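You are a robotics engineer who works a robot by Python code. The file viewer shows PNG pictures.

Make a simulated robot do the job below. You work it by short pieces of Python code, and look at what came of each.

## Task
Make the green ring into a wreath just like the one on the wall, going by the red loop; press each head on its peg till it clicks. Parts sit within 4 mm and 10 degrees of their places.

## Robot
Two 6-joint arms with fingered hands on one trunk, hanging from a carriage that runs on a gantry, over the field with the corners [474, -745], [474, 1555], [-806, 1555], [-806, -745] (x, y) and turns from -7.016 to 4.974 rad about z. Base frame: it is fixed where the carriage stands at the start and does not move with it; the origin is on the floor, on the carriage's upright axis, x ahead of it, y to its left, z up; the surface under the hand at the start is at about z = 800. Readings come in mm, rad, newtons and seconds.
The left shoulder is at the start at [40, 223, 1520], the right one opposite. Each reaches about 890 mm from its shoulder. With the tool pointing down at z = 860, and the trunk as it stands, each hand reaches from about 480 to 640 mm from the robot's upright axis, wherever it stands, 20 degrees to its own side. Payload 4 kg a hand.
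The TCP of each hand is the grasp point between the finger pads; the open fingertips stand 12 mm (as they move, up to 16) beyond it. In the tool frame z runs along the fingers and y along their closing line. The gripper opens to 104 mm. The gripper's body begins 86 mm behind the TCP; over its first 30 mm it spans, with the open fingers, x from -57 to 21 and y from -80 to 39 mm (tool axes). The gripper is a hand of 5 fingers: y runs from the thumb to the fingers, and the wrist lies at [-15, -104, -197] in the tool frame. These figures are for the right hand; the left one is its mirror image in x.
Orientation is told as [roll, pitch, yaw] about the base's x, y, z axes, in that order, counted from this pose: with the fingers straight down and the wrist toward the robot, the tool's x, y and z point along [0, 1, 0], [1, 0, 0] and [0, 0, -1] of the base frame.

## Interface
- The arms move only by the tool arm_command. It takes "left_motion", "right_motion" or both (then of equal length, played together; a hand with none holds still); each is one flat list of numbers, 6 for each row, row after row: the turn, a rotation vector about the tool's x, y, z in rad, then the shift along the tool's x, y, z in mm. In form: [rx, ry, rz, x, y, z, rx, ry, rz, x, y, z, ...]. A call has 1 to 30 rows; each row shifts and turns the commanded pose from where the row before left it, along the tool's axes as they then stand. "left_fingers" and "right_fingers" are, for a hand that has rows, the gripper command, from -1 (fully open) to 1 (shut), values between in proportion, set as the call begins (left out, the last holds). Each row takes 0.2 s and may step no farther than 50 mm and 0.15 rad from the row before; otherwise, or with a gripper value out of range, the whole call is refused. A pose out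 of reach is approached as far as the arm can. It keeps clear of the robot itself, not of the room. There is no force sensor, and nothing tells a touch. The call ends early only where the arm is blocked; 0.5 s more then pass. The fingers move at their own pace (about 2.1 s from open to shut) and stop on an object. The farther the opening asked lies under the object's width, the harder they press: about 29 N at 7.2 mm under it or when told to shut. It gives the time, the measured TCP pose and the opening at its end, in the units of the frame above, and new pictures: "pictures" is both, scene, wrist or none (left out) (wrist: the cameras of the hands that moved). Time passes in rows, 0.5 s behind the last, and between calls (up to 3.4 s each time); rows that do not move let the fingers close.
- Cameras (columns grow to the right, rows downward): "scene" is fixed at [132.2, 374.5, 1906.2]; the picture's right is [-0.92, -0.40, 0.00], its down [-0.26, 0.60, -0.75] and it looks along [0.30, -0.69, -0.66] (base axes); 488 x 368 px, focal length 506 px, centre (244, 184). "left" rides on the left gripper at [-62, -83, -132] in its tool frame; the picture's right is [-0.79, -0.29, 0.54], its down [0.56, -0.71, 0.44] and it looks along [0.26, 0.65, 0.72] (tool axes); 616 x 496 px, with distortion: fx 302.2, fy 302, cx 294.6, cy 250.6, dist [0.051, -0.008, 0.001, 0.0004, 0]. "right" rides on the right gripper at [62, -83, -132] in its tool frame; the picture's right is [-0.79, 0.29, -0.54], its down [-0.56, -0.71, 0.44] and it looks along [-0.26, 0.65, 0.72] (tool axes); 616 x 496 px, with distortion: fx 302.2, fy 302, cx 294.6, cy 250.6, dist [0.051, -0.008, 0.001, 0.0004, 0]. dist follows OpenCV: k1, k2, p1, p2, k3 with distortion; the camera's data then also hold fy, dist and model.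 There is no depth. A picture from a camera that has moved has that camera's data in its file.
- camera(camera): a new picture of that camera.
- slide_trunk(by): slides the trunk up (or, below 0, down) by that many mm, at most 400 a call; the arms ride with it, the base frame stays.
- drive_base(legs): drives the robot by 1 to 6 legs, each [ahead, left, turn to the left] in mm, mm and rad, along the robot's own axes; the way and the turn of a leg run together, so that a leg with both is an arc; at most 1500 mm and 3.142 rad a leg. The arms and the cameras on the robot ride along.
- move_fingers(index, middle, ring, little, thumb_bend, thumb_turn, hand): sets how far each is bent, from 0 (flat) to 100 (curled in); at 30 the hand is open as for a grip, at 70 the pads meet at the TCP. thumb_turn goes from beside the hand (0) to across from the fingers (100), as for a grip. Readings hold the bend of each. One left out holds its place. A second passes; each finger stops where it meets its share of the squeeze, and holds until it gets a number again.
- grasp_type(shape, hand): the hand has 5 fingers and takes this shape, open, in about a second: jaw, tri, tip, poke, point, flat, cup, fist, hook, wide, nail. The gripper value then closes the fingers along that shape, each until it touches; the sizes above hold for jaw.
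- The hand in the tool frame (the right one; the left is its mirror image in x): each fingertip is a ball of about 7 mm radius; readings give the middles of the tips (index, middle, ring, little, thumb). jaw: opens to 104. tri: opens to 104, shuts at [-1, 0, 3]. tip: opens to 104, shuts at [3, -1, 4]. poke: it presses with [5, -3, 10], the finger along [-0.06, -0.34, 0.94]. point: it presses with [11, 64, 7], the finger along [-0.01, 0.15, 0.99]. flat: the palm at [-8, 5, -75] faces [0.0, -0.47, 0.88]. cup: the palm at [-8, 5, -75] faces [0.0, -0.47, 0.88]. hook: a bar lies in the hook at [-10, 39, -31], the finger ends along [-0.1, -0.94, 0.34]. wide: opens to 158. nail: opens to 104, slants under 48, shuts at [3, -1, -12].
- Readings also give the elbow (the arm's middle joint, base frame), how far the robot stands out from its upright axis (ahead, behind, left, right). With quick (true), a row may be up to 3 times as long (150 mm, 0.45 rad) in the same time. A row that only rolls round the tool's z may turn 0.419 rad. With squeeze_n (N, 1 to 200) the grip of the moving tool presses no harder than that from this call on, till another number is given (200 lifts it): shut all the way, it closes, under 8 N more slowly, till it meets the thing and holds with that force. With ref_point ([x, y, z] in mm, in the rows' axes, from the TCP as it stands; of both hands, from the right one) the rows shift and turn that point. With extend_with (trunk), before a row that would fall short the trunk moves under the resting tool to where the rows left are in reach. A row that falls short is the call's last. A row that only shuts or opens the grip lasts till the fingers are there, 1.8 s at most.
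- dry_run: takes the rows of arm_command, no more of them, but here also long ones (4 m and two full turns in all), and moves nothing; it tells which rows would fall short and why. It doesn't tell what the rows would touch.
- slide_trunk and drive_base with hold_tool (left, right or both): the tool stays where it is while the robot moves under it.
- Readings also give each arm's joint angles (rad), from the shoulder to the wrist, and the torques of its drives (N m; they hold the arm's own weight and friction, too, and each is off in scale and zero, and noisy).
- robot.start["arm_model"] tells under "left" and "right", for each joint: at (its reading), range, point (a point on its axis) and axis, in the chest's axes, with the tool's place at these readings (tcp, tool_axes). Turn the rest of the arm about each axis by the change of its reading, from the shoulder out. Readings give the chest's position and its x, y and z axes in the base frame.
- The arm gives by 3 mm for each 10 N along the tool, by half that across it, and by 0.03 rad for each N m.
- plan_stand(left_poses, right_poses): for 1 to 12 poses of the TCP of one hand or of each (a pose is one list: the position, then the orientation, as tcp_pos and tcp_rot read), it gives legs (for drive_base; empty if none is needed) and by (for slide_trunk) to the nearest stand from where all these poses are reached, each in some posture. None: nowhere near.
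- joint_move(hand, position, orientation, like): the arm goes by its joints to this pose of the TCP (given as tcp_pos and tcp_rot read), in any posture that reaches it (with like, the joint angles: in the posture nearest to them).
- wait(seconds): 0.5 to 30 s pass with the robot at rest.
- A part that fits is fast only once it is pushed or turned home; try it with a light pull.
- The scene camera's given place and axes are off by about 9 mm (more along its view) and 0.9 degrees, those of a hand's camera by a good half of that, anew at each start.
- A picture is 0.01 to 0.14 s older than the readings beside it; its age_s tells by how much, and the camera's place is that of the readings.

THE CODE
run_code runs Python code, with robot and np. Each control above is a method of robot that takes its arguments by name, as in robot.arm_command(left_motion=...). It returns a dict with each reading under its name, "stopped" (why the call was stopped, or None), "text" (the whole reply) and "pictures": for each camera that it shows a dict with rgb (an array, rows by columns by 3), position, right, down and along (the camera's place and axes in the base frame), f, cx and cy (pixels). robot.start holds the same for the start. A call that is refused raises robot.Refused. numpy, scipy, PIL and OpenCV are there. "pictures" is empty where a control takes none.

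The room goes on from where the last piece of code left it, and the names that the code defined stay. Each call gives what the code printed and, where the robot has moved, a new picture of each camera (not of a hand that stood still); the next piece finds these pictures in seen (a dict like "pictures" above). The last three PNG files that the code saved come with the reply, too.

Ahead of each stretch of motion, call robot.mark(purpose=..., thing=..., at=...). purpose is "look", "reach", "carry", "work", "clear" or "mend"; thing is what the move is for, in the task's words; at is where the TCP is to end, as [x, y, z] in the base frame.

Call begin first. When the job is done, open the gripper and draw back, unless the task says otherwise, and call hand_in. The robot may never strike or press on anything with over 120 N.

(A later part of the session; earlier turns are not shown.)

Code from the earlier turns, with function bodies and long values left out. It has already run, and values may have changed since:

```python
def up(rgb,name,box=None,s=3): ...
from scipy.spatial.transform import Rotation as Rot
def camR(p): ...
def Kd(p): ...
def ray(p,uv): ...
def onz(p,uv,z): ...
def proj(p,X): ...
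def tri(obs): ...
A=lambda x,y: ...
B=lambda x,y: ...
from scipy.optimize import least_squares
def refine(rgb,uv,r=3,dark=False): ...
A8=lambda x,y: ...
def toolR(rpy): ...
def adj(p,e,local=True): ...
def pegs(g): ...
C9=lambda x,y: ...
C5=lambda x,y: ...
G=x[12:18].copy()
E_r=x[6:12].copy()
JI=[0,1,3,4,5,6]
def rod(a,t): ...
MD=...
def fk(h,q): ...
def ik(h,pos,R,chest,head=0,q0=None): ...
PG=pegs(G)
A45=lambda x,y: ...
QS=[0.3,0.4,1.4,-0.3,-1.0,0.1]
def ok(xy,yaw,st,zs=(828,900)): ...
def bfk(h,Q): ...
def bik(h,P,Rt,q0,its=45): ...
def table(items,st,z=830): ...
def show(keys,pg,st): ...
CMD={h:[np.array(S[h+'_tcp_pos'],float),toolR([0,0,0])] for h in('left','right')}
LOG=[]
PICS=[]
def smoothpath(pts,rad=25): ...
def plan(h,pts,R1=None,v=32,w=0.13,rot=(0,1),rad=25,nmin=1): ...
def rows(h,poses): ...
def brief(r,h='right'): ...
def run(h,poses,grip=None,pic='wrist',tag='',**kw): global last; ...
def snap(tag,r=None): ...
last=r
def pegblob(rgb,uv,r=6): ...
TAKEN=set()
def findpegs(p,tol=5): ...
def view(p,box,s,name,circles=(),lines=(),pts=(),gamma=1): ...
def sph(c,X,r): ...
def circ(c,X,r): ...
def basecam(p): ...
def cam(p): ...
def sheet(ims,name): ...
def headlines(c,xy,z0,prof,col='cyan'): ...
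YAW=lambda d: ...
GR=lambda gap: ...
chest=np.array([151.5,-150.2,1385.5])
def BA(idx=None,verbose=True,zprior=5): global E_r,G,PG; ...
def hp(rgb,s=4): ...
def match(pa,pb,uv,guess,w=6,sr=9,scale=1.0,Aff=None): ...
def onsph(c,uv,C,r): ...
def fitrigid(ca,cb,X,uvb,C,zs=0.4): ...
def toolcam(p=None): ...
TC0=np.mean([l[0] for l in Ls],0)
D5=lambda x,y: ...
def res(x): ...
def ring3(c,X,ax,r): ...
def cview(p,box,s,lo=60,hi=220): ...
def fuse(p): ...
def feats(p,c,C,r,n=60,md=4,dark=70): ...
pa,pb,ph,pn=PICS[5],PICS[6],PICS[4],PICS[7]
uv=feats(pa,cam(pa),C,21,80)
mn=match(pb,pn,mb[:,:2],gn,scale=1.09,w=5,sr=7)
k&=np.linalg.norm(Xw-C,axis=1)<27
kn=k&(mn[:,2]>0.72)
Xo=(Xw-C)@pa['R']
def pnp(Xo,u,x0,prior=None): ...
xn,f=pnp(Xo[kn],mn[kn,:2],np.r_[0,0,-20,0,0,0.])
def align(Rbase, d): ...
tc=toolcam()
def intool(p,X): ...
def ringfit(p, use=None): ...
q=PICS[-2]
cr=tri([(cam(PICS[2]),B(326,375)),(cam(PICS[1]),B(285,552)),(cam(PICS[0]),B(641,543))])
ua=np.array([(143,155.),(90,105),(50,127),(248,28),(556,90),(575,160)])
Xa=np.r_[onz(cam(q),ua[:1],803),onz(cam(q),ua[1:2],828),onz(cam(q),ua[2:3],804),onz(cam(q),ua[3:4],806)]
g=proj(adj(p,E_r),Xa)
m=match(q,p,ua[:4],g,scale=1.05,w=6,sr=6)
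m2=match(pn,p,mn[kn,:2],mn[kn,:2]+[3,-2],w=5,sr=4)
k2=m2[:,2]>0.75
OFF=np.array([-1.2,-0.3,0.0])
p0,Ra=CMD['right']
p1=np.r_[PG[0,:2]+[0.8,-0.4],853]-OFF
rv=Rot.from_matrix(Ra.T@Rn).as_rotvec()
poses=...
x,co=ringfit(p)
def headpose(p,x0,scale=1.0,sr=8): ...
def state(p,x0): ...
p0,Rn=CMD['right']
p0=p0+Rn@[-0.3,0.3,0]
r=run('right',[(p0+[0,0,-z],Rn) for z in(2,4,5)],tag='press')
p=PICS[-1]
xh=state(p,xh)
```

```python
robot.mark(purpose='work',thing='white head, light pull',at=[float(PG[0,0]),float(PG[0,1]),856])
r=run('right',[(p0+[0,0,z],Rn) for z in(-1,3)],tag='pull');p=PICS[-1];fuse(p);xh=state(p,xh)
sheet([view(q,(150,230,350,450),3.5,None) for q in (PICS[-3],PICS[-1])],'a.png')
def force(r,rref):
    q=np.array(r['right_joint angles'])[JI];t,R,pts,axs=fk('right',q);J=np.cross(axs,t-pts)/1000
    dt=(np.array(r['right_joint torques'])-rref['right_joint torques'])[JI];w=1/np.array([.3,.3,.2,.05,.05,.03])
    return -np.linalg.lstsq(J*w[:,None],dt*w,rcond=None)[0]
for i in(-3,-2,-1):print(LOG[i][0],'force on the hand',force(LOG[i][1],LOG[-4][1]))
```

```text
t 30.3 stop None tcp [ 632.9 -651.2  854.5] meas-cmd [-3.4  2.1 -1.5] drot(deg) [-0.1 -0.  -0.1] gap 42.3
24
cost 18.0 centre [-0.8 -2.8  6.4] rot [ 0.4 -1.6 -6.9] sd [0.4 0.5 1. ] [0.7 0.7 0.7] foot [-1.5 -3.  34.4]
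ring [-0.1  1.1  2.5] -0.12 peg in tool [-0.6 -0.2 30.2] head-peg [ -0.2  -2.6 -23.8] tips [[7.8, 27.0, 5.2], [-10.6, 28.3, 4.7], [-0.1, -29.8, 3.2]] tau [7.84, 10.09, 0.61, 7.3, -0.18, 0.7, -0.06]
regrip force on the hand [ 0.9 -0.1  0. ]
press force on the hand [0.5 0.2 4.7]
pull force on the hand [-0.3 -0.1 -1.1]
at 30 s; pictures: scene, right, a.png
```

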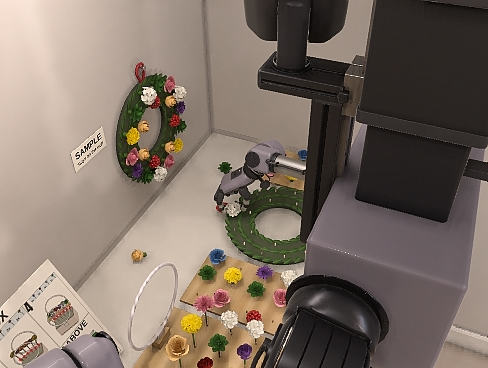

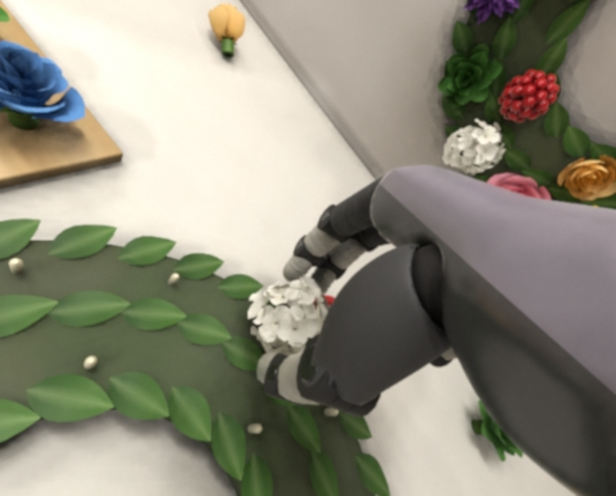

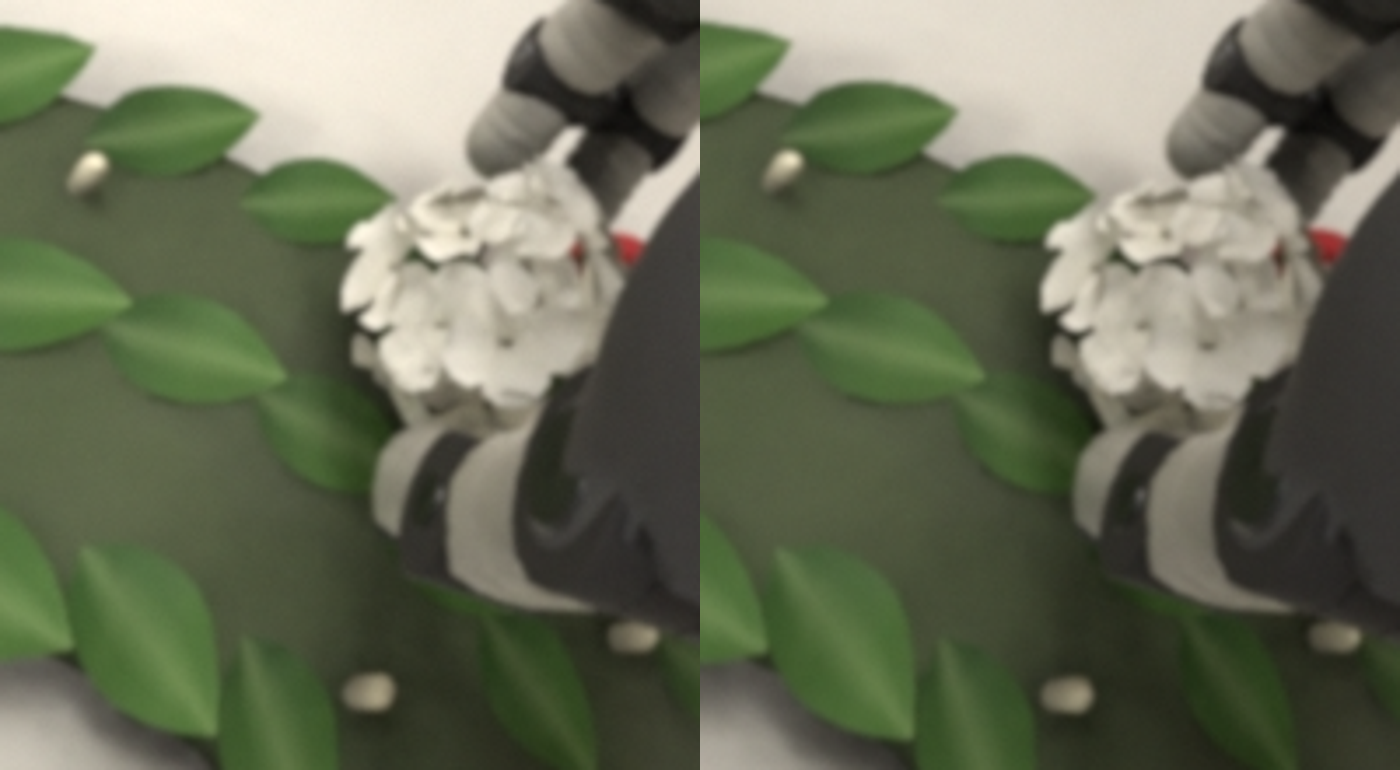

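```python
a,b,c_=PICS[-3],PICS[-2],PICS[-1]
pts_={'board':(120,156),'blue':(70,104),'orange':(227,45),'sampleRed':(530,95),'leafA':(222,259),'leafB':(185,315),'leafC':(212,440),'peg13':(175,279),'peg14':(255,428),'head':(294,328)}
U=np.array(list(pts_.values()),float)
m1=match(a,b,U,U,w=9,sr=6);m2=match(a,c_,U,U,w=9,sr=6)
for n_,u,x1,x2 in zip(pts_,U,m1,m2):
    X=onz(cam(a),u,818)[0] if n_!='sampleRed' else cam(a)['position']+ray(cam(a),u)[0]*330
    print(n_,'press',x1[:2]-u,'pull',x2[:2]-u,'| px per mm the hand rises',proj(cam(a),X-[0,0,1])[0]-u)
```

```text
board press [-1.6 -2.7] pull [0.4 1.3] | px per mm the hand rises [-0.2  1.1]
blue press [-2.9 -4.9] pull [0.9 2. ] | px per mm the hand rises [-0.   1.3]
orange press [-0.3 -2.7] pull [-0.1  1.1] | px per mm the hand rises [-0.4  0.9]
sampleRed press [ 3.1 -2.7] pull [-1.1  0.9] | px per mm the hand rises [-1.5  1. ]
leafA press [-0.1 -1.4] pull [-0.5 -1. ] | px per mm the hand rises [-0.6  0.6]
leafB press [-0.9 -0.9] pull [-1.2 -0.2] | px per mm the hand rises [-0.5  0.5]
leafC press [-0.6  1.1] pull [-1.  1.] | px per mm the hand rises [-0.7 -0. ]
peg13 press [-1.1 -1.4] pull [-1.3 -0.7] | px per mm the hand rises [-0.5  0.6]
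peg14 press [0.4 1.1] pull [-0.4  0.8] | px per mm the hand rises [-0.9  0. ]
head press [ 2.1 -0.5] pull [0.4 1. ] | px per mm the hand rises [-0.8  0.4]
at 30 s; pictures: none, as the robot has not moved
```

```python
r=run('right',[(p0+[0,0,7],Rn)],tag='pull2');p=PICS[-1];fuse(p);xh=state(p,xh)
m2=match(a,p,U,U,w=9,sr=9)
for n_,u,x2 in zip(pts_,U,m2):print(n_,x2[:2]-u)
print(force(r,LOG[-5][1]))
```

```text
t 31.1 stop None tcp [ 633.7 -651.4  859.4] meas-cmd [-2.6  1.9 -0.6] drot(deg) [-0.1 -0.1 -0.1] gap 42.3
28
cost 31.5 centre [-0.9 -2.8  6.8] rot [-0.1 -2.6 -6.4] sd [0.4 0.5 1. ] [0.8 0.9 0.8] foot [-2.2 -2.8 34.7]
ring [1.1 0.7 4.6] -0.19 peg in tool [-1.2  0.4 33.5] head-peg [  0.3  -3.2 -26.7] tips [[7.8, 27.0, 5.2], [-10.6, 28.3, 4.7], [-0.1, -29.8, 3.2]] tau [8.59, 9.52, 0.96, 7.5, -0.31, 0.57, -0.03]
board [-2.2  6.7]
blue [0. 0.]
orange [-2.9  6.2]
sampleRed [0. 0.]
leafA [ 0.2 -1.1]
leafB [-0.8 -0.3]
leafC [-1.1  0.2]
peg13 [-1.1 -0.4]
peg14 [-0.5  0.3]
head [0.  1.1]
[ 0.5 -0.  -2.1]
at 31 s; pictures: scene, right
```

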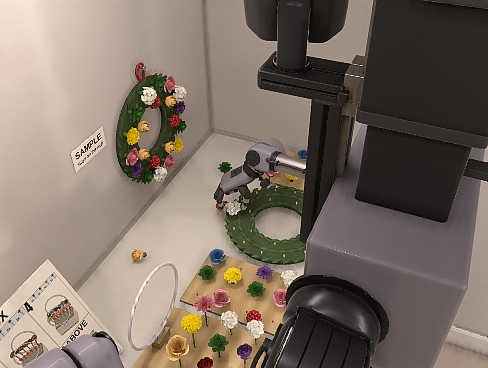

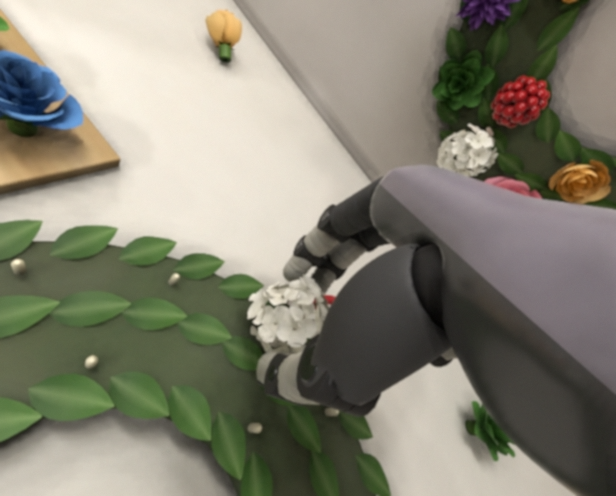

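```python
V3=lambda x,y:np.array([x/6-.5,255+y/6-.5]);V7=lambda x,y:np.array([196+x/12-.5,20+y/12-.5])
c3,c7=cam(PICS[3]),cam(PICS[7])
E,e=tri([(c3,V3(966,367)),(c7,V7(307,622))]);print('socket end',E,e)
n3=np.cross(ray(c3,V3(966,367))[0],ray(c3,V3(590,190))[0]);n7=np.cross(ray(c7,V7(307,622))[0],ray(c7,V7(292,150))[0])
ax=np.cross(n3,n7);ax/=np.linalg.norm(ax);ax*=np.sign(ax[1]);print(np.round(ax,3).tolist(),'planes angle',np.degrees(np.arccos(abs(n3@n7)/np.linalg.norm(n3)/np.linalg.norm(n7))),'elev',np.degrees(np.arcsin(ax[2])),'az',np.degrees(np.arctan2(ax[1],ax[0])))
def lyl(c,E,ax):return [(ring3(c,E+s*ax,ax,r_),'cyan') for s,r_ in[(0,6),(14,6),(22,14),(30,16),(40,12)]]
sheet([view(PICS[3],(75,255,180,340),6,None,lines=lyl(c3,E,ax)),view(PICS[7],(196,20,246,80),9,None,lines=lyl(c7,E,ax)),view(PICS[4],(270,320,330,380),6,None,lines=lyl(cam(PICS[4]),E,ax))],'a.png')
```

```text
socket end [ 809.1 -419.7  804.8] [array([-0.3,  0.4]), array([0.3, 0.1])]
[0.319, 0.762, 0.563] planes angle 4.517294324946423 elev 34.27575488184593 az 67.28552264966892
at 31 s; pictures: a.png
```

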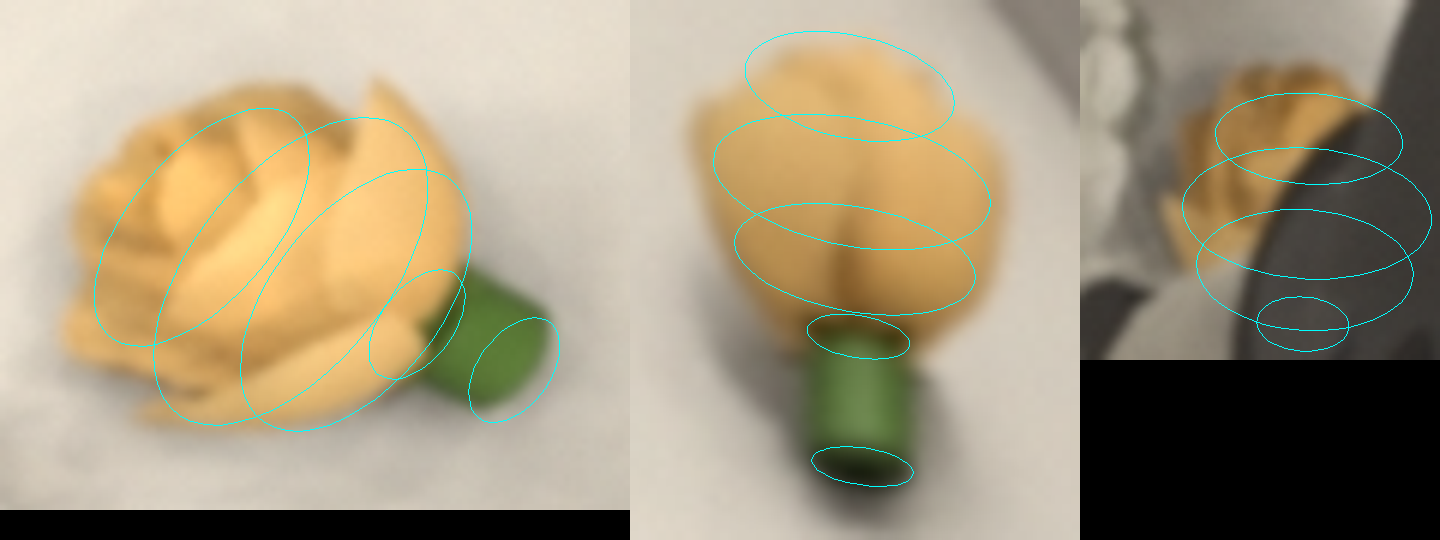

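```python
tt=np.linspace(0,2*np.pi,90);HOOP=np.c_[np.full(90,620),-191+107*np.cos(tt),940+107*np.sin(tt)]
def segd(P,a,b):
    t=np.clip((P-a)@(b-a)/((b-a)@(b-a)),0,1);return np.linalg.norm(P-a-t[:,None]*(b-a),axis=1).min()
def armchk(pos,R,q0=None,ch=None):
    q,e,pts,sv=ik('right',pos,R,chest if ch is None else ch,0,QS if q0 is None else q0);cp=pos+R@TC0
    rg=MD['right']['rg'][JI]
    return 'err %.1f sv %.0f margin %.2f hoop: fore %.0f wrist %.0f cam %.0f camz %.0f wristz %.0f'%(e,sv,np.minimum(q-rg[:,0],rg[:,1]-q).min(),min(segd(HOOP,pts[2],pts[3]),segd(HOOP,pts[3],pts[4])),min(segd(HOOP,pts[4],pts[5]),segd(HOOP,pts[5],pos)),np.linalg.norm(HOOP-cp,axis=1).min(),cp[2],pts[5,2]),np.round(q,2).tolist()
print('white pick',armchk(np.array([785,-355,830.]),YAW(22)))
ROLL=lambda yaw,ro:YAW(yaw)@Rot.from_rotvec([0,np.radians(ro),0]).as_matrix()
Bc=np.array([819,-397,820.])
for yaw in(-24,-10,0):
    for ro in(0,-10,-20,-30):print(yaw,ro,np.round(ROLL(yaw,ro)[:,2],2).tolist(),armchk(Bc,ROLL(yaw,ro)))
for pg in(20,19):
  for yaw in(-60,-45,-24,0):
    for ro in(30,45):print(pg,yaw,ro,armchk(np.r_[PG[pg,:2],846],ROLL(yaw,ro)))
```

```text
white pick ('err 0.0 sv 83 margin 0.36 hoop: fore 113 wrist 145 cam 72 camz 963 wristz 983', [0.52, -0.05, 0.96, 0.24, -0.88, -0.47])
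-24 0 [0.0, 0.0, -1.0] ('err 0.0 sv 41 margin 0.31 hoop: fore 83 wrist 130 cam 149 camz 953 wristz 973', [0.67, -0.09, 0.5, -0.58, -0.65, 0.83])
-24 -10 [-0.07, -0.16, -0.98] ('err 0.0 sv 11 margin 0.11 hoop: fore 74 wrist 126 cam 158 camz 940 wristz 974', [0.83, -0.12, 0.15, -0.91, -0.64, 1.09])
-24 -20 [-0.14, -0.31, -0.94] ('err 86.2 sv 14 margin 0.00 hoop: fore 92 wrist 154 cam 168 camz 923 wristz 1030', [0.99, -0.14, 0.03, -1.18, -0.68, 1.31])
-24 -30 [-0.2, -0.46, -0.87] ('err 152.0 sv 17 margin 0.00 hoop: fore 109 wrist 176 cam 176 camz 904 wristz 1074', [1.04, -0.17, 0.03, -1.27, -0.81, 1.34])
-10 0 [0.0, 0.0, -1.0] ('err 0.0 sv 50 margin 0.34 hoop: fore 99 wrist 144 cam 131 camz 953 wristz 973', [0.65, -0.07, 0.6, -0.29, -0.63, 0.38])
-10 -10 [-0.03, -0.17, -0.98] ('err 0.0 sv 36 margin 0.30 hoop: fore 78 wrist 127 cam 132 camz 940 wristz 974', [0.69, -0.1, 0.46, -0.63, -0.62, 0.58])
-10 -20 [-0.06, -0.34, -0.94] ('err 0.0 sv 13 margin 0.13 hoop: fore 63 wrist 115 cam 136 camz 923 wristz 969', [0.8, -0.12, 0.17, -1.02, -0.6, 0.88])
-10 -30 [-0.09, -0.49, -0.87] ('err 87.0 sv 4 margin 0.00 hoop: fore 82 wrist 137 cam 141 camz 904 wristz 1016', [1.01, -0.12, 0.03, -1.48, -0.62, 1.34])
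0 0 [0.0, 0.0, -1.0] ('err 0.0 sv 56 margin 0.36 hoop: fore 113 wrist 158 cam 122 camz 953 wristz 973', [0.65, -0.04, 0.64, -0.06, -0.64, 0.05])
0 -10 [0.0, -0.17, -0.98] ('err 0.0 sv 44 margin 0.31 hoop: fore 88 wrist 134 cam 117 camz 940 wristz 974', [0.65, -0.09, 0.56, -0.41, -0.6, 0.23])
0 -20 [0.0, -0.34, -0.94] ('err 0.0 sv 32 margin 0.28 hoop: fore 65 wrist 113 cam 116 camz 923 wristz 969', [0.68, -0.12, 0.42, -0.79, -0.58, 0.48])
0 -30 [0.0, -0.5, -0.87] ('err 0.0 sv 14 margin 0.13 hoop: fore 47 wrist 98 cam 117 camz 904 wristz 960', [0.77, -0.13, 0.16, -1.23, -0.58, 0.84])
20 -60 30 ('err 0.0 sv 65 margin 0.77 hoop: fore 354 wrist 325 cam 275 camz 992 wristz 971', [-0.38, 0.46, 1.68, -0.19, -0.64, 1.66])
20 -60 45 ('err 0.0 sv 16 margin 0.72 hoop: fore 386 wrist 327 cam 305 camz 984 wristz 944', [-0.44, 0.5, 1.49, -0.57, -0.24, 2.24])
20 -45 30 ('err 0.0 sv 59 margin 0.75 hoop: fore 388 wrist 327 cam 295 camz 992 wristz 971', [-0.4, 0.56, 1.68, 0.15, -0.5, 1.3])
20 -45 45 ('err 0.0 sv 27 margin 0.72 hoop: fore 422 wrist 327 cam 330 camz 984 wristz 944', [-0.43, 0.59, 1.59, 0.4, -0.18, 1.24])
20 -24 30 ('err 0.0 sv 43 margin 0.78 hoop: fore 428 wrist 327 cam 326 camz 992 wristz 971', [-0.37, 0.73, 1.65, 0.89, -0.46, 0.53])
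20 -24 45 ('err 0.0 sv 28 margin 0.82 hoop: fore 463 wrist 327 cam 362 camz 984 wristz 944', [-0.34, 0.83, 1.49, 1.79, -0.41, -0.09])
20 0 30 ('err 0.0 sv 53 margin 0.96 hoop: fore 459 wrist 327 cam 358 camz 992 wristz 971', [-0.19, 0.82, 1.46, 1.56, -0.76, -0.3])
20 0 45 ('err 0.0 sv 53 margin 0.94 hoop: fore 489 wrist 327 cam 391 camz 984 wristz 944', [-0.03, 0.8, 1.13, 1.92, -0.99, -0.56])
19 -60 30 ('err 0.0 sv 51 margin 0.51 hoop: fore 396 wrist 336 cam 304 camz 992 wristz 971', [-0.65, 0.49, 1.8, -0.4, -0.57, 1.92])
19 -60 45 ('err 34.9 sv 17 margin 0.00 hoop: fore 431 wrist 336 cam 339 camz 984 wristz 944', [-0.7, 0.63, 1.55, -1.33, -0.25, 3.0])
19 -45 30 ('err 0.0 sv 38 margin 0.47 hoop: fore 426 wrist 336 cam 326 camz 992 wristz 971', [-0.68, 0.61, 1.78, -0.18, -0.37, 1.68])
19 -45 45 ('err 24.1 sv 8 margin 0.47 hoop: fore 458 wrist 336 cam 362 camz 984 wristz 938', [-0.68, 0.59, 1.6, -0.25, 0.02, 1.88])
19 -24 30 ('err 0.0 sv 33 margin 0.47 hoop: fore 458 wrist 336 cam 355 camz 992 wristz 971', [-0.68, 0.79, 1.8, 0.63, -0.25, 0.83])
19 -24 45 ('err 0.0 sv 18 margin 0.38 hoop: fore 492 wrist 336 cam 391 camz 984 wristz 944', [-0.62, 1.0, 1.6, 2.48, -0.25, -0.65])
19 0 30 ('err 0.0 sv 34 margin 0.60 hoop: fore 479 wrist 336 cam 384 camz 992 wristz 971', [-0.55, 0.99, 1.69, 1.75, -0.47, -0.33])
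19 0 45 ('err 0.0 sv 61 margin 0.66 hoop: fore 509 wrist 336 cam 413 camz 984 wristz 944', [-0.39, 0.94, 1.38, 2.2, -0.79, -0.67])
at 31 s; pictures: none, as the robot has not moved
```

```python
for pg in(19,):
  for yaw in(-10,0,15):print(pg,yaw,armchk(np.r_[PG[pg,:2],846],ROLL(yaw,58),q0=[-0.39,0.94,1.38,2.2,-0.79,-0.67]))
robot.mark(purpose='clear',thing='white head',at=[float(PG[0,0]),float(PG[0,1]),853])
r=run('right',[(p0+[0,0,2.5],Rn),(p0+[0,0,0],Rn)],pic='none',tag='down')
TAKEN.add(0)
robot.mark(purpose='mend',thing='orange head that lies on its side',at=[819,-397,824])
pl=[(p0.copy(),Rn)]+plan('right',[p0+[0,0,50],[752,-490,895]],YAW(-8),rot=(0.2,1))
r=run('right',pl,grip=GR(54),tag='way orB');p=PICS[-1];fuse(p)
E=np.array([810.3,-417.5,805.3]);axf=lambda az,el:np.array([np.cos(np.radians(el))*np.cos(np.radians(az)),np.cos(np.radians(el))*np.sin(np.radians(az)),np.sin(np.radians(el))]);ax=axf(66,32)
u=proj(cam(p),E+22*ax)[0].astype(int);box=(u[0]-40,u[1]-40,u[0]+40,u[1]+40);print(box)
sheet([view(p,box,9,None),view(p,box,9,None,lines=lyl(cam(p),E,ax))],'a.png')
```

```text
19 -10 ('err 0.0 sv 60 margin 0.39 hoop: fore 527 wrist 336 cam 431 camz 969 wristz 915', [-0.35, 0.88, 1.19, 2.48, -0.89, -0.75])
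19 0 ('err 0.0 sv 53 margin 0.56 hoop: fore 530 wrist 336 cam 437 camz 969 wristz 915', [-0.2, 0.85, 1.07, 2.3, -1.11, -0.74])
19 15 ('err 0.0 sv 37 margin 0.54 hoop: fore 511 wrist 336 cam 442 camz 969 wristz 915', [0.07, 0.77, 0.82, 2.03, -1.46, -0.81])
t 31.8 stop None tcp [ 635.1 -650.9  851.5] meas-cmd [-1.2  2.4 -1.5] drot(deg) [-0.1 -0.1 -0.1] gap 42.3
t 35.3 stop None tcp [ 748.3 -489.   895.3] meas-cmd [-3.7  1.   0.3] drot(deg) [ 0.2 -0.1  0.1] gap 53.0
(np.int64(120), np.int64(175), np.int64(200), np.int64(255))
at 35 s; pictures: scene, right, a.png
```

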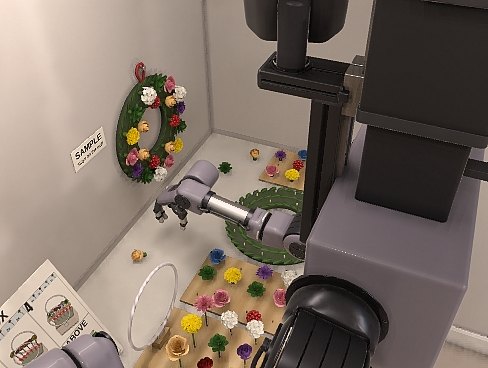

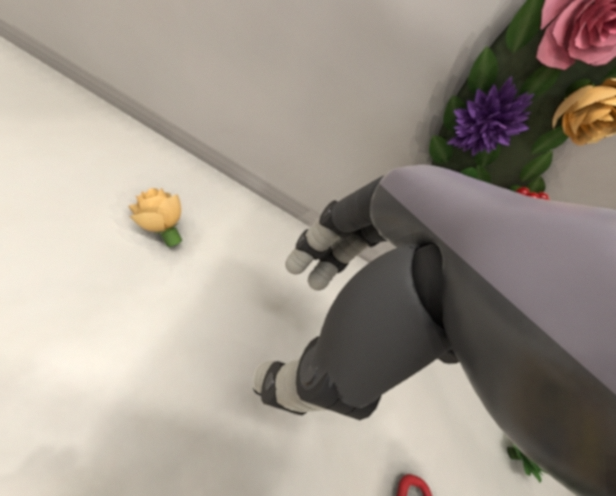

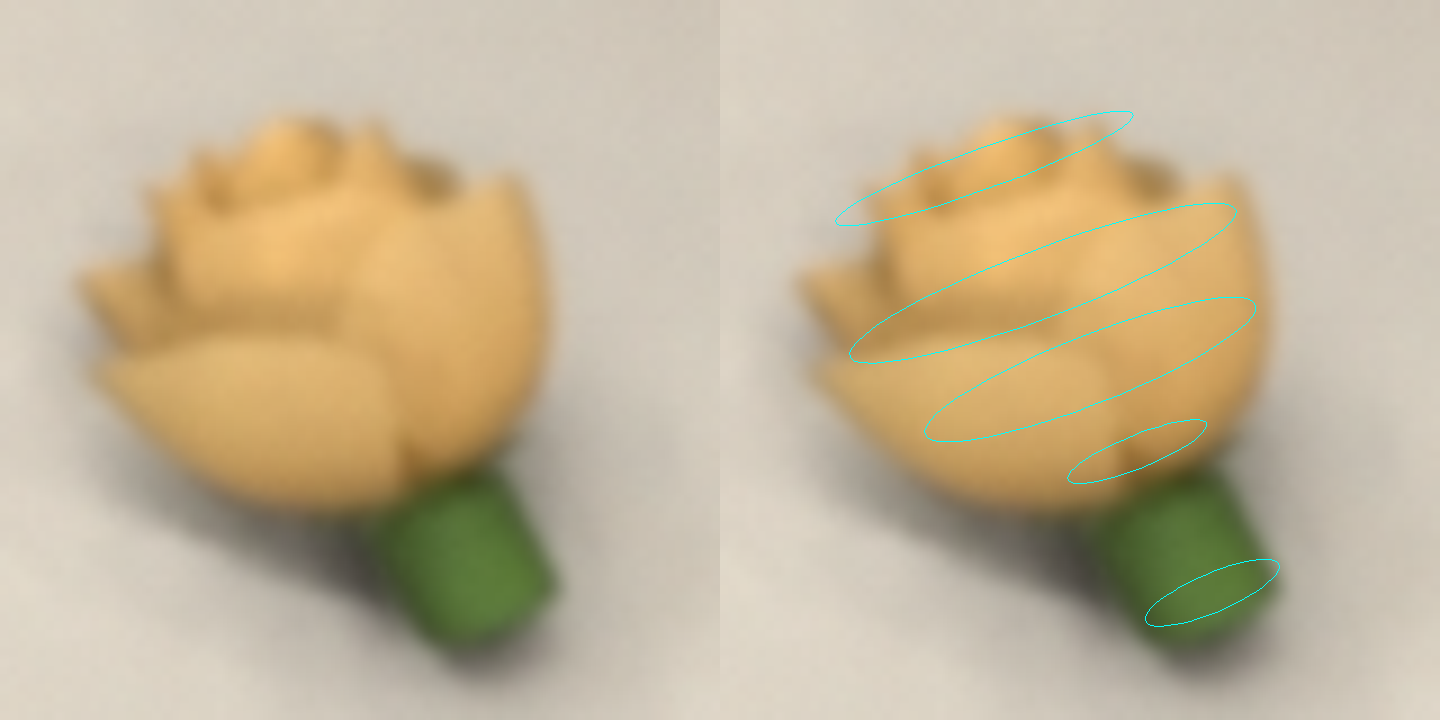

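```python
V9=lambda x,y:np.array([120+x/9-.5,175+y/9-.5]);cw=cam(PICS[-1]);iw=len(PICS)-1
E,e=tri([(c3,V3(955,360)),(c7,V7(307,622)),(cw,V9(497,612))]);print(E,e)
N=[np.cross(ray(c_,a_)[0],ray(c_,b_)[0]) for c_,a_,b_ in[(c3,V3(955,360),V3(600,185)),(c7,V7(307,622),V7(292,150)),(cw,V9(497,612),V9(283,160))]]
N=np.array([n_/np.linalg.norm(n_) for n_ in N]);ax=np.linalg.svd(N)[2][-1];ax*=np.sign(ax[1]);print('el',np.degrees(np.arcsin(ax[2])),'az',np.degrees(np.arctan2(ax[1],ax[0])),np.degrees(N@ax))
Bc=E+26.5*ax;print('bloom centre',Bc)
Rp=YAW(-20);OFF=np.array([-2.8,0.7,0.0]);tg=Bc+[0,0,5.5]+Rp@[0.7,0.8,0];print(tg,armchk(tg,Rp))
r=run('right',plan('right',[tg+[-12,-16,62]-OFF,tg+[0,0,38]-OFF],Rp,v=28),tag='hov orB2');p=PICS[-1];fuse(p)
u=proj(cam(p),E+22*ax)[0].astype(int);box=(u[0]-50,u[1]-50,u[0]+50,u[1]+50);print(box,p['T']-CMD['right'][0])
sheet([view(p,box,7,None),view(p,box,7,None,lines=lyl(cam(p),E,ax))],'a.png')
```

```text
[ 810.1 -418.8  803.9] [array([-0.4,  0.8]), array([0.1, 0.1]), array([ 0.4, -0.4])]
el 44.697370796356026 az 73.45756705811895 [-0.5  1.  -0.5]
bloom centre [ 815.4 -400.7  822.5]
[ 816.4 -400.3  828. ] ('err 0.0 sv 52 margin 0.32 hoop: fore 91 wrist 136 cam 141 camz 961 wristz 981', [0.63, -0.08, 0.63, -0.47, -0.69, 0.65])
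t 37.2 stop None tcp [ 817.8 -399.4  864.8] meas-cmd [-1.4  1.6 -1.2] drot(deg) [0.2 0.2 0.2] gap 53.0
(np.int64(212), np.int64(287), np.int64(312), np.int64(387)) [-2.8  1.5 -0.9]
at 37 s; pictures: scene, right, a.png
```

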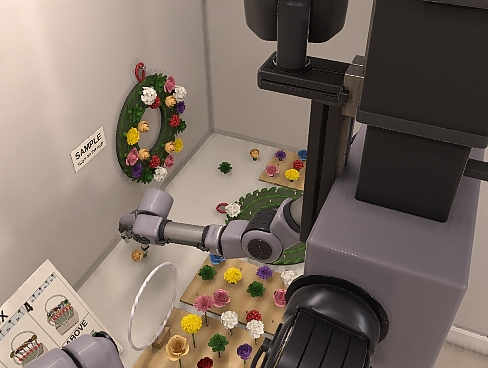

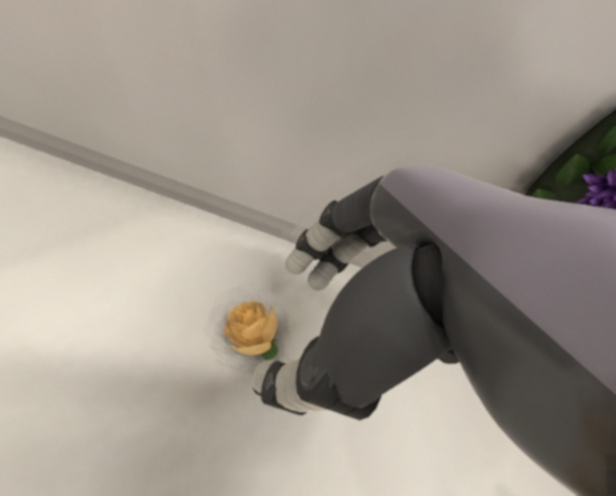

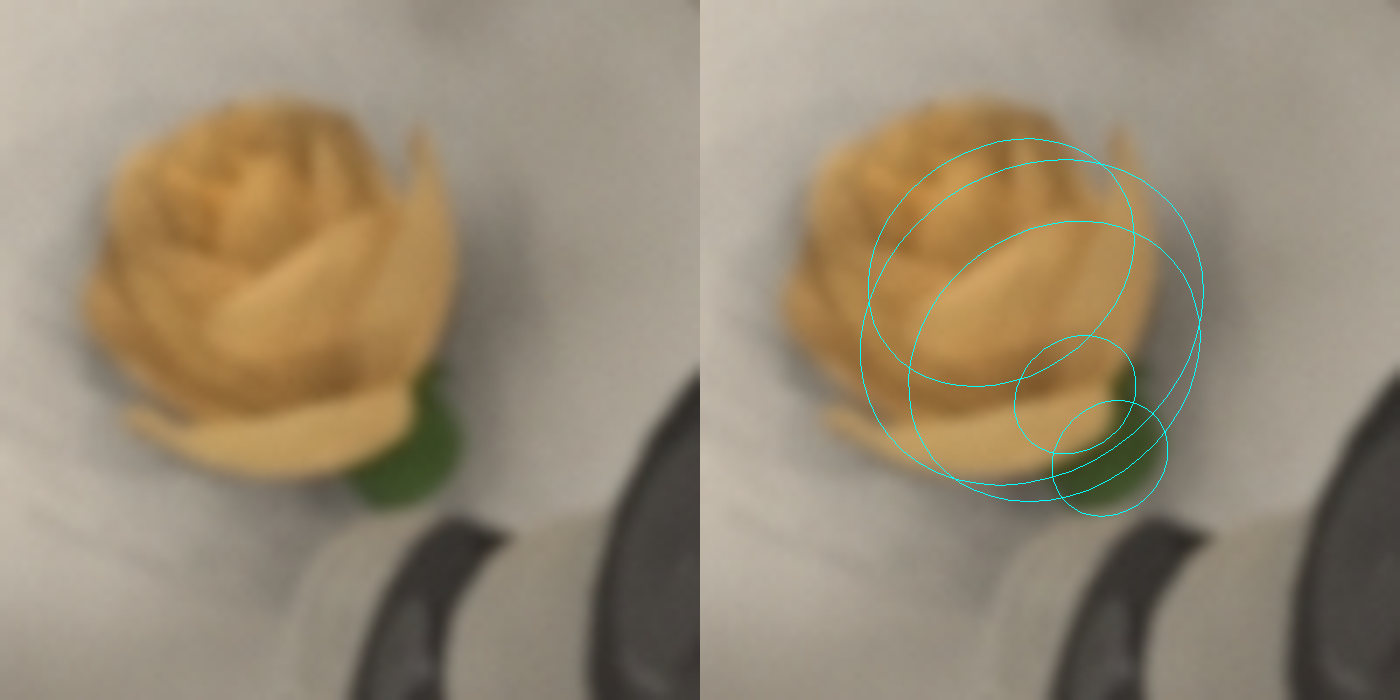

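```python
ch=cam(PICS[-1]);ih=len(PICS)-1;VH=lambda x,y:np.array([212+x/7-.5,287+y/7-.5])
E,e=tri([(c3,V3(950,357)),(c7,V7(307,622)),(cw,V9(497,612)),(ch,VH(404,452))]);print(E,e)
Tp,e=tri([(c3,V3(590,178)),(cw,V9(283,145)),(ch,VH(215,190)),(c7,V7(290,110))]);print(Tp,e)
ax=(Tp-E)/np.linalg.norm(Tp-E);print(np.linalg.norm(Tp-E),'el',np.degrees(np.arcsin(ax[2])),'az',np.degrees(np.arctan2(ax[1],ax[0])))
Bm,e=tri([(c3,V3(722,265)),(cw,V9(335,325)),(ch,VH(272,288)),(c7,V7(292,260))]);print('bloom mid',Bm,e,(Bm-E)@ax,np.degrees(np.arcsin((Bm-E)[2]/np.linalg.norm(Bm-E))))
def lyl(c,E,ax):return [(ring3(c,E+s*ax,ax,r_),'cyan') for s,r_ in[(0,6),(12,6),(20,15),(30,17),(42,8)]]
sheet([view(PICS[3],(75,255,180,340),4.5,None,lines=lyl(c3,E,ax)),view(PICS[iw],(125,180,195,255),6,None,lines=lyl(cw,E,ax)),view(PICS[ih],(215,292,290,367),6,None,lines=lyl(ch,E,ax)),view(PICS[7],(196,20,246,80),6,None,lines=lyl(c7,E,ax))],'a.png')
```

```text
[ 810.6 -418.5  803.3] [array([-0.3,  0.8]), array([0.1, 0.3]), array([ 0.2, -0.7]), array([0.2, 0.1])]
[ 826.4 -385.6  825.4] [array([1.6, 1.7]), array([-1.9,  0.5]), array([ 0.2, -2.2]), array([ 0.7, -0.1])]
42.67777634641574 el 31.09889475525276 az 64.33101818740357
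bloom mid [ 819.4 -395.7  818.9] [array([0.1, 0.3]), array([-0.4, -1.3]), array([ 1., -0.]), array([-0.5,  0.6])] 28.90827815610528 32.47792364570571
at 37 s; pictures: a.png
```

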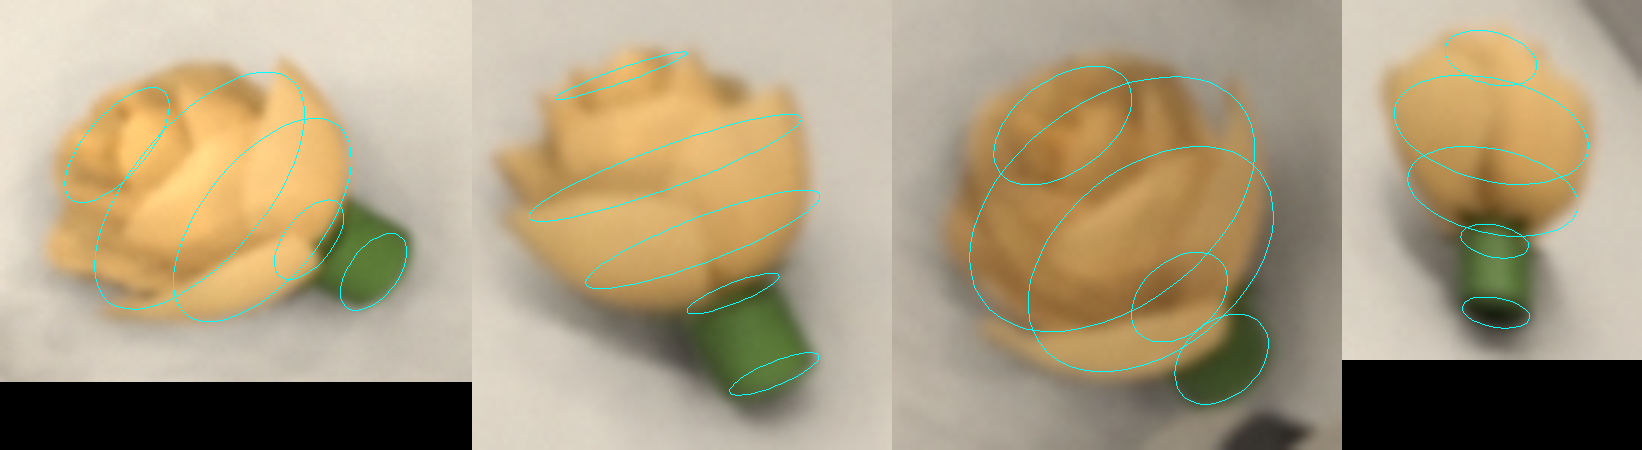

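```python
ax=axf(65,31.5);Bc=E+28*ax;Rp=YAW(-23);OFF=np.array([-2.8,1.3,-0.6]);tg=Bc+[0,0,5]+Rp@[0.8,0.7,0];print(tg,armchk(tg,Rp))
r=run('right',plan('right',[tg+[0,0,25]-OFF,tg-OFF],Rp,v=16,rot=(0,0.6)),tag='at orB2');p=PICS[-1];fuse(p);ia=len(PICS)-1;print(p['T']-tg)
box=(240,260,340,380)
sheet([view(p,box,7,None),view(p,box,7,None,lines=lyl(cam(p),E,ax))],'a.png')
```

```text
[ 821.6 -396.4  823. ] ('err 0.0 sv 41 margin 0.31 hoop: fore 85 wrist 133 cam 150 camz 956 wristz 976', [0.68, -0.09, 0.5, -0.56, -0.65, 0.8])
t 38.7 stop None tcp [ 822.6 -395.5  821.9] meas-cmd [-1.8  2.2 -1.7] drot(deg) [0.  0.2 0.3] gap 53.0
[ 0.   0.7 -0.5]
at 39 s; pictures: scene, right, a.png
```

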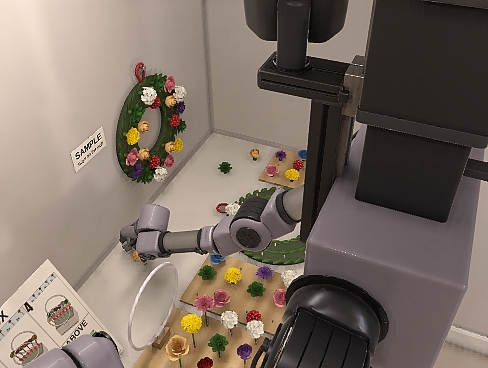

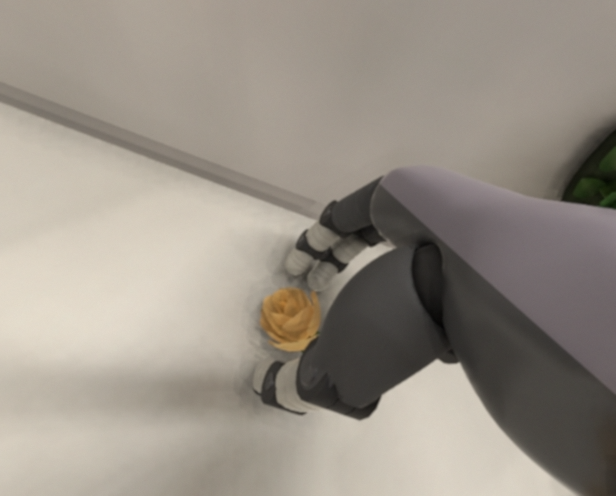

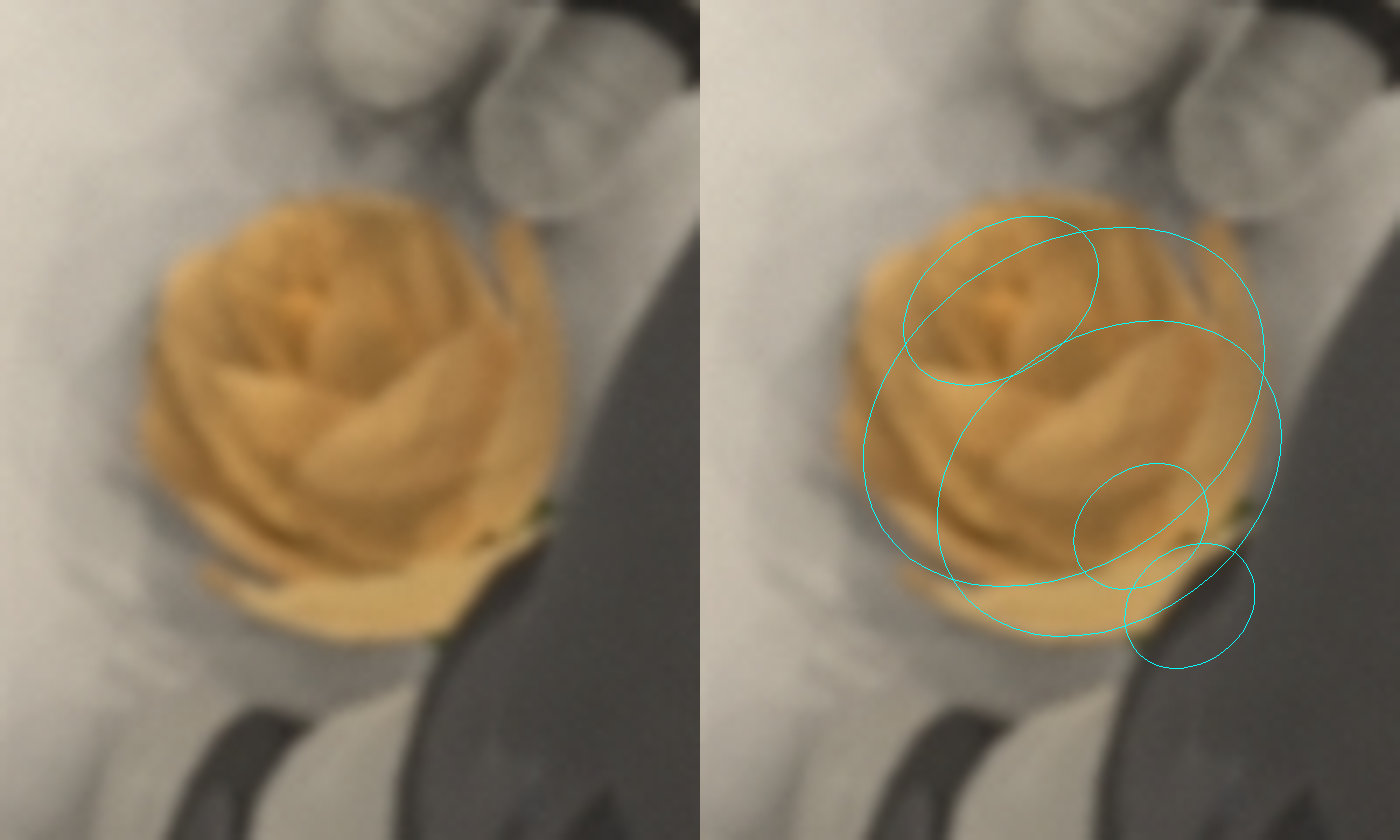

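```python
p0,Rn=CMD['right']
r=run('right',[(p0,Rn)]*6,grip=1,squeeze_n=7,tag='close orB2');p=PICS[-1];fuse(p);ib=len(PICS)-1;print(r['right_fingertips'])
sheet([view(PICS[ia],box,7,None),view(p,box,7,None)],'a.png')
```

```text
t 41.0 stop None tcp [ 822.5 -395.4  821.8] meas-cmd [-1.9  2.3 -1.8] drot(deg) [0.1 0.3 0.3] gap 31.8
[[7.4, 20.6, 3.6], [-10.2, 21.4, 4.7], [-27.4, -6.1, -63.6], [-42.3, -7.9, -68.2], [-0.4, -27.0, 3.2]]
at 41 s; pictures: scene, right, a.png
```

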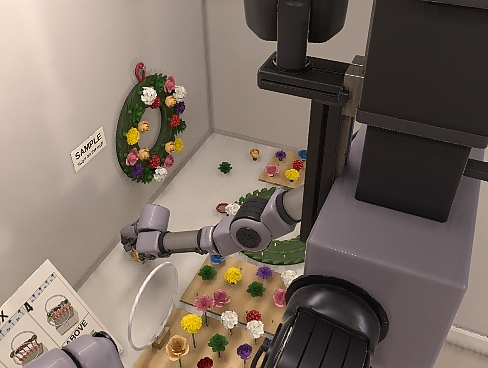

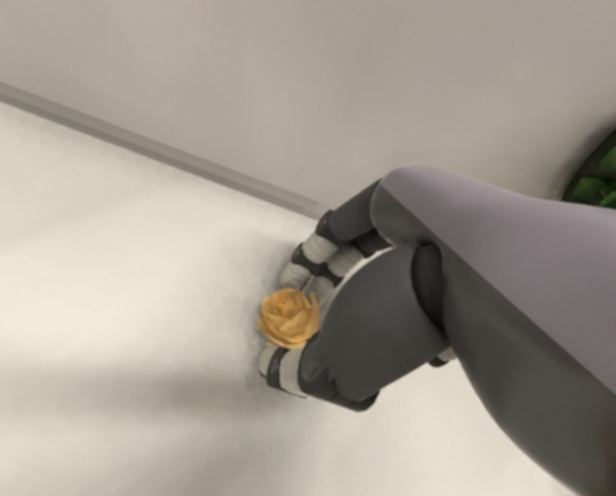

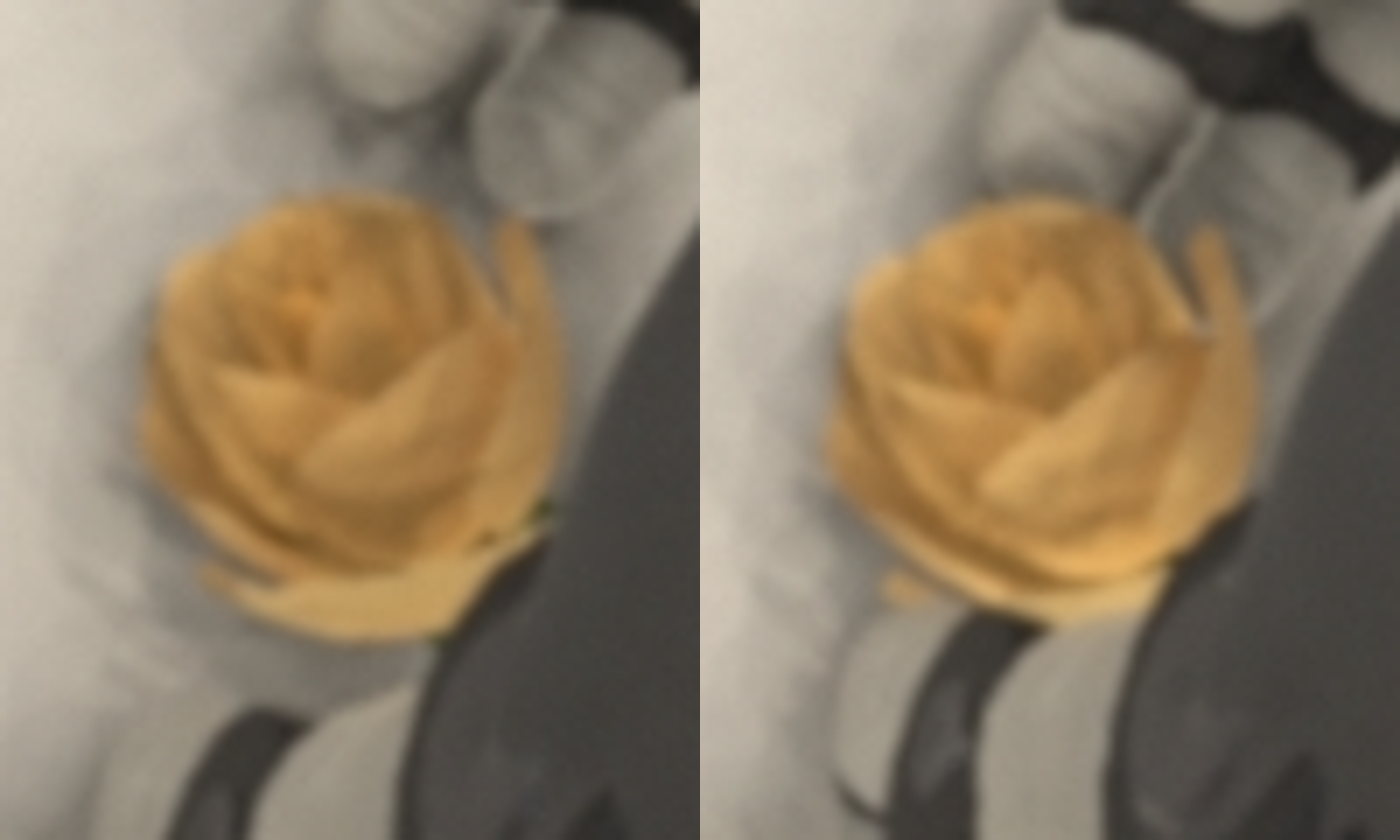

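```python
pa,pb=PICS[ia],PICS[ib]
Et=intool(pa,E);Bt=intool(pa,Bc);d=(Et-Bt)/28;print(Et,Bt,np.round(d,2).tolist())
uvo=feats(pa,tc,Bt,16,40,4,dark=75);Xs,_=onsph(tc,uvo,Bt,16.5)
def track(pa,pb,uv,X,C,sr=6,zs=1.0,x0=None,scale=1.0):
    x0=np.zeros(6) if x0 is None else x0
    mv=lambda x:(X-C)@Rot.from_rotvec(x[3:]).as_matrix().T+C+x[:3]
    m=match(pa,pb,uv,proj(tc,mv(x0)),w=6,sr=sr,scale=scale);k=m[:,2]>0.75
    f=least_squares(lambda x:np.r_[(proj(tc,mv(x))-m[:,:2])[k].ravel()/0.5,x[:3]/[3,3,zs],x[3:]/0.15],x0,loss='cauchy');sd=np.sqrt(np.diag(np.linalg.inv(f.jac.T@f.jac)))
    print('track n',k.sum(),'of',len(k),'cost %.0f'%f.cost,'shift',f.x[:3],'rot',np.degrees(f.x[3:]),'sd',np.degrees(sd[3:]));return f.x
xt=track(pa,pb,uvo,Xs,Bt);dd=Rot.from_rotvec(xt[3:]).apply(d);foot=Bt+xt[:3]+28*dd;print('foot',foot,np.round(dd,2).tolist())
def pathchk(pl,q,every=2):
    for i,(P_,R_) in enumerate(pl):
        q2,e,pts,sv=ik('right',P_,R_,chest,0,q)
        if i%every==0 or i==len(pl)-1:print(P_,np.round(q2,2).tolist(),'err %.1f sv %.0f dq %.2f'%(e,sv,abs(q2-q).max()),'elbow',pts[2],'wrist',pts[4])
        q=q2
Rn=align(YAW(-2),dd);tg=np.r_[PG[19,:2]+[0.8,0.6],846]-Rn@foot;p0=CMD['right'][0]
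pl=plan('right',[[p0[0]-4,p0[1]-4,905],[tg[0]+25,tg[1]+14,910],tg-OFF],Rn,rot=(0.12,0.92),v=30,w=0.09);print(len(pl),tg)
pathchk(pl,np.array(last['right_joint angles'])[JI]);print(robot.dry_run(right_motion=rows('right',pl))['text'])
```

```text
[-25.3  -1.3  19.2] [-1.5 -0.4  4.5] [-0.85, -0.03, 0.52]
track n 27 of 40 cost 21 shift [-0.7 -0.2  3.4] rot [1.  0.4 1.7] sd [1.6 1.7 1.2]
foot [-25.9  -2.4  22.8] [-0.85, -0.06, 0.53]
19 [ 473.6 -594.6  880.1]
[ 824.1 -398.   829.3] [0.68, -0.09, 0.52, -0.54, -0.67, 0.77] err 0.0 sv 44 dq 0.06 elbow [ 430.6 -341.9 1138.1] wrist [ 722.2 -371.  1026.6]
[ 821.9 -400.2  874. ] [0.61, -0.1, 0.82, -0.45, -0.87, 0.63] err 0.0 sv 71 dq 0.16 elbow [ 412.  -338.5 1121.8] wrist [ 720.  -373.2 1071.3]
[ 787.8 -419.8  905.4] [0.45, -0.03, 1.23, -0.15, -1.05, 0.44] err 0.0 sv 96 dq 0.20 elbow [ 367.5 -364.5 1088.4] wrist [ 677.5 -423.3 1100.1]
[ 737.3 -447.9  906.3] [0.27, 0.13, 1.5, 0.18, -1.09, 0.39] err 0.0 sv 99 dq 0.17 elbow [ 310.7 -416.4 1064.2] wrist [ 619.5 -485.4 1092.8]
[ 686.9 -476.   907.1] [0.09, 0.33, 1.67, 0.53, -1.02, 0.4] err 0.0 sv 89 dq 0.18 elbow [ 250.4 -485.  1064. ] wrist [ 563.7 -546.1 1080.2]
[ 636.4 -504.   907.9] [-0.1, 0.57, 1.74, 0.92, -0.84, 0.37] err 0.0 sv 69 dq 0.21 elbow [ 193.7 -559.3 1094.4] wrist [ 510.2 -604.8 1062.7]
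[ 585.9 -532.1  908.6] [-0.27, 0.82, 1.73, 1.48, -0.62, 0.11] err 0.0 sv 46 dq 0.31 elbow [ 158.1 -624.6 1150.9] wrist [ 459.2 -660.5 1040.9]
[ 535.5 -560.1  909.4] [-0.37, 1.0, 1.55, 2.26, -0.65, -0.47] err 0.0 sv 54 dq 0.38 elbow [ 152.7 -662.1 1200. ] wrist [ 410.5 -712.6 1015.2]
[ 489.4 -587.   897.6] [-0.37, 0.99, 1.3, 2.55, -0.91, -0.76] err 0.0 sv 60 dq 0.11 elbow [ 150.8 -661.3 1199.3] wrist [ 367.1 -754.   982.5]
[ 476.4 -595.9  880.7] [-0.35, 0.95, 1.21, 2.54, -0.97, -0.81] err 0.0 sv 59 dq 0.02 elbow [ 151.8 -654.1 1188.4] wrist [ 354.1 -762.9  965.6]
every row is in reach
right fingertips at the last pose, as now bent (base frame): [[496.0, -589.0, 885.0], [496.0, -598.0, 871.0], [463.0, -663.0, 891.0], [461.0, -675.0, 880.0], [448.0, -591.0, 877.0]]
at 41 s; pictures: scene
```

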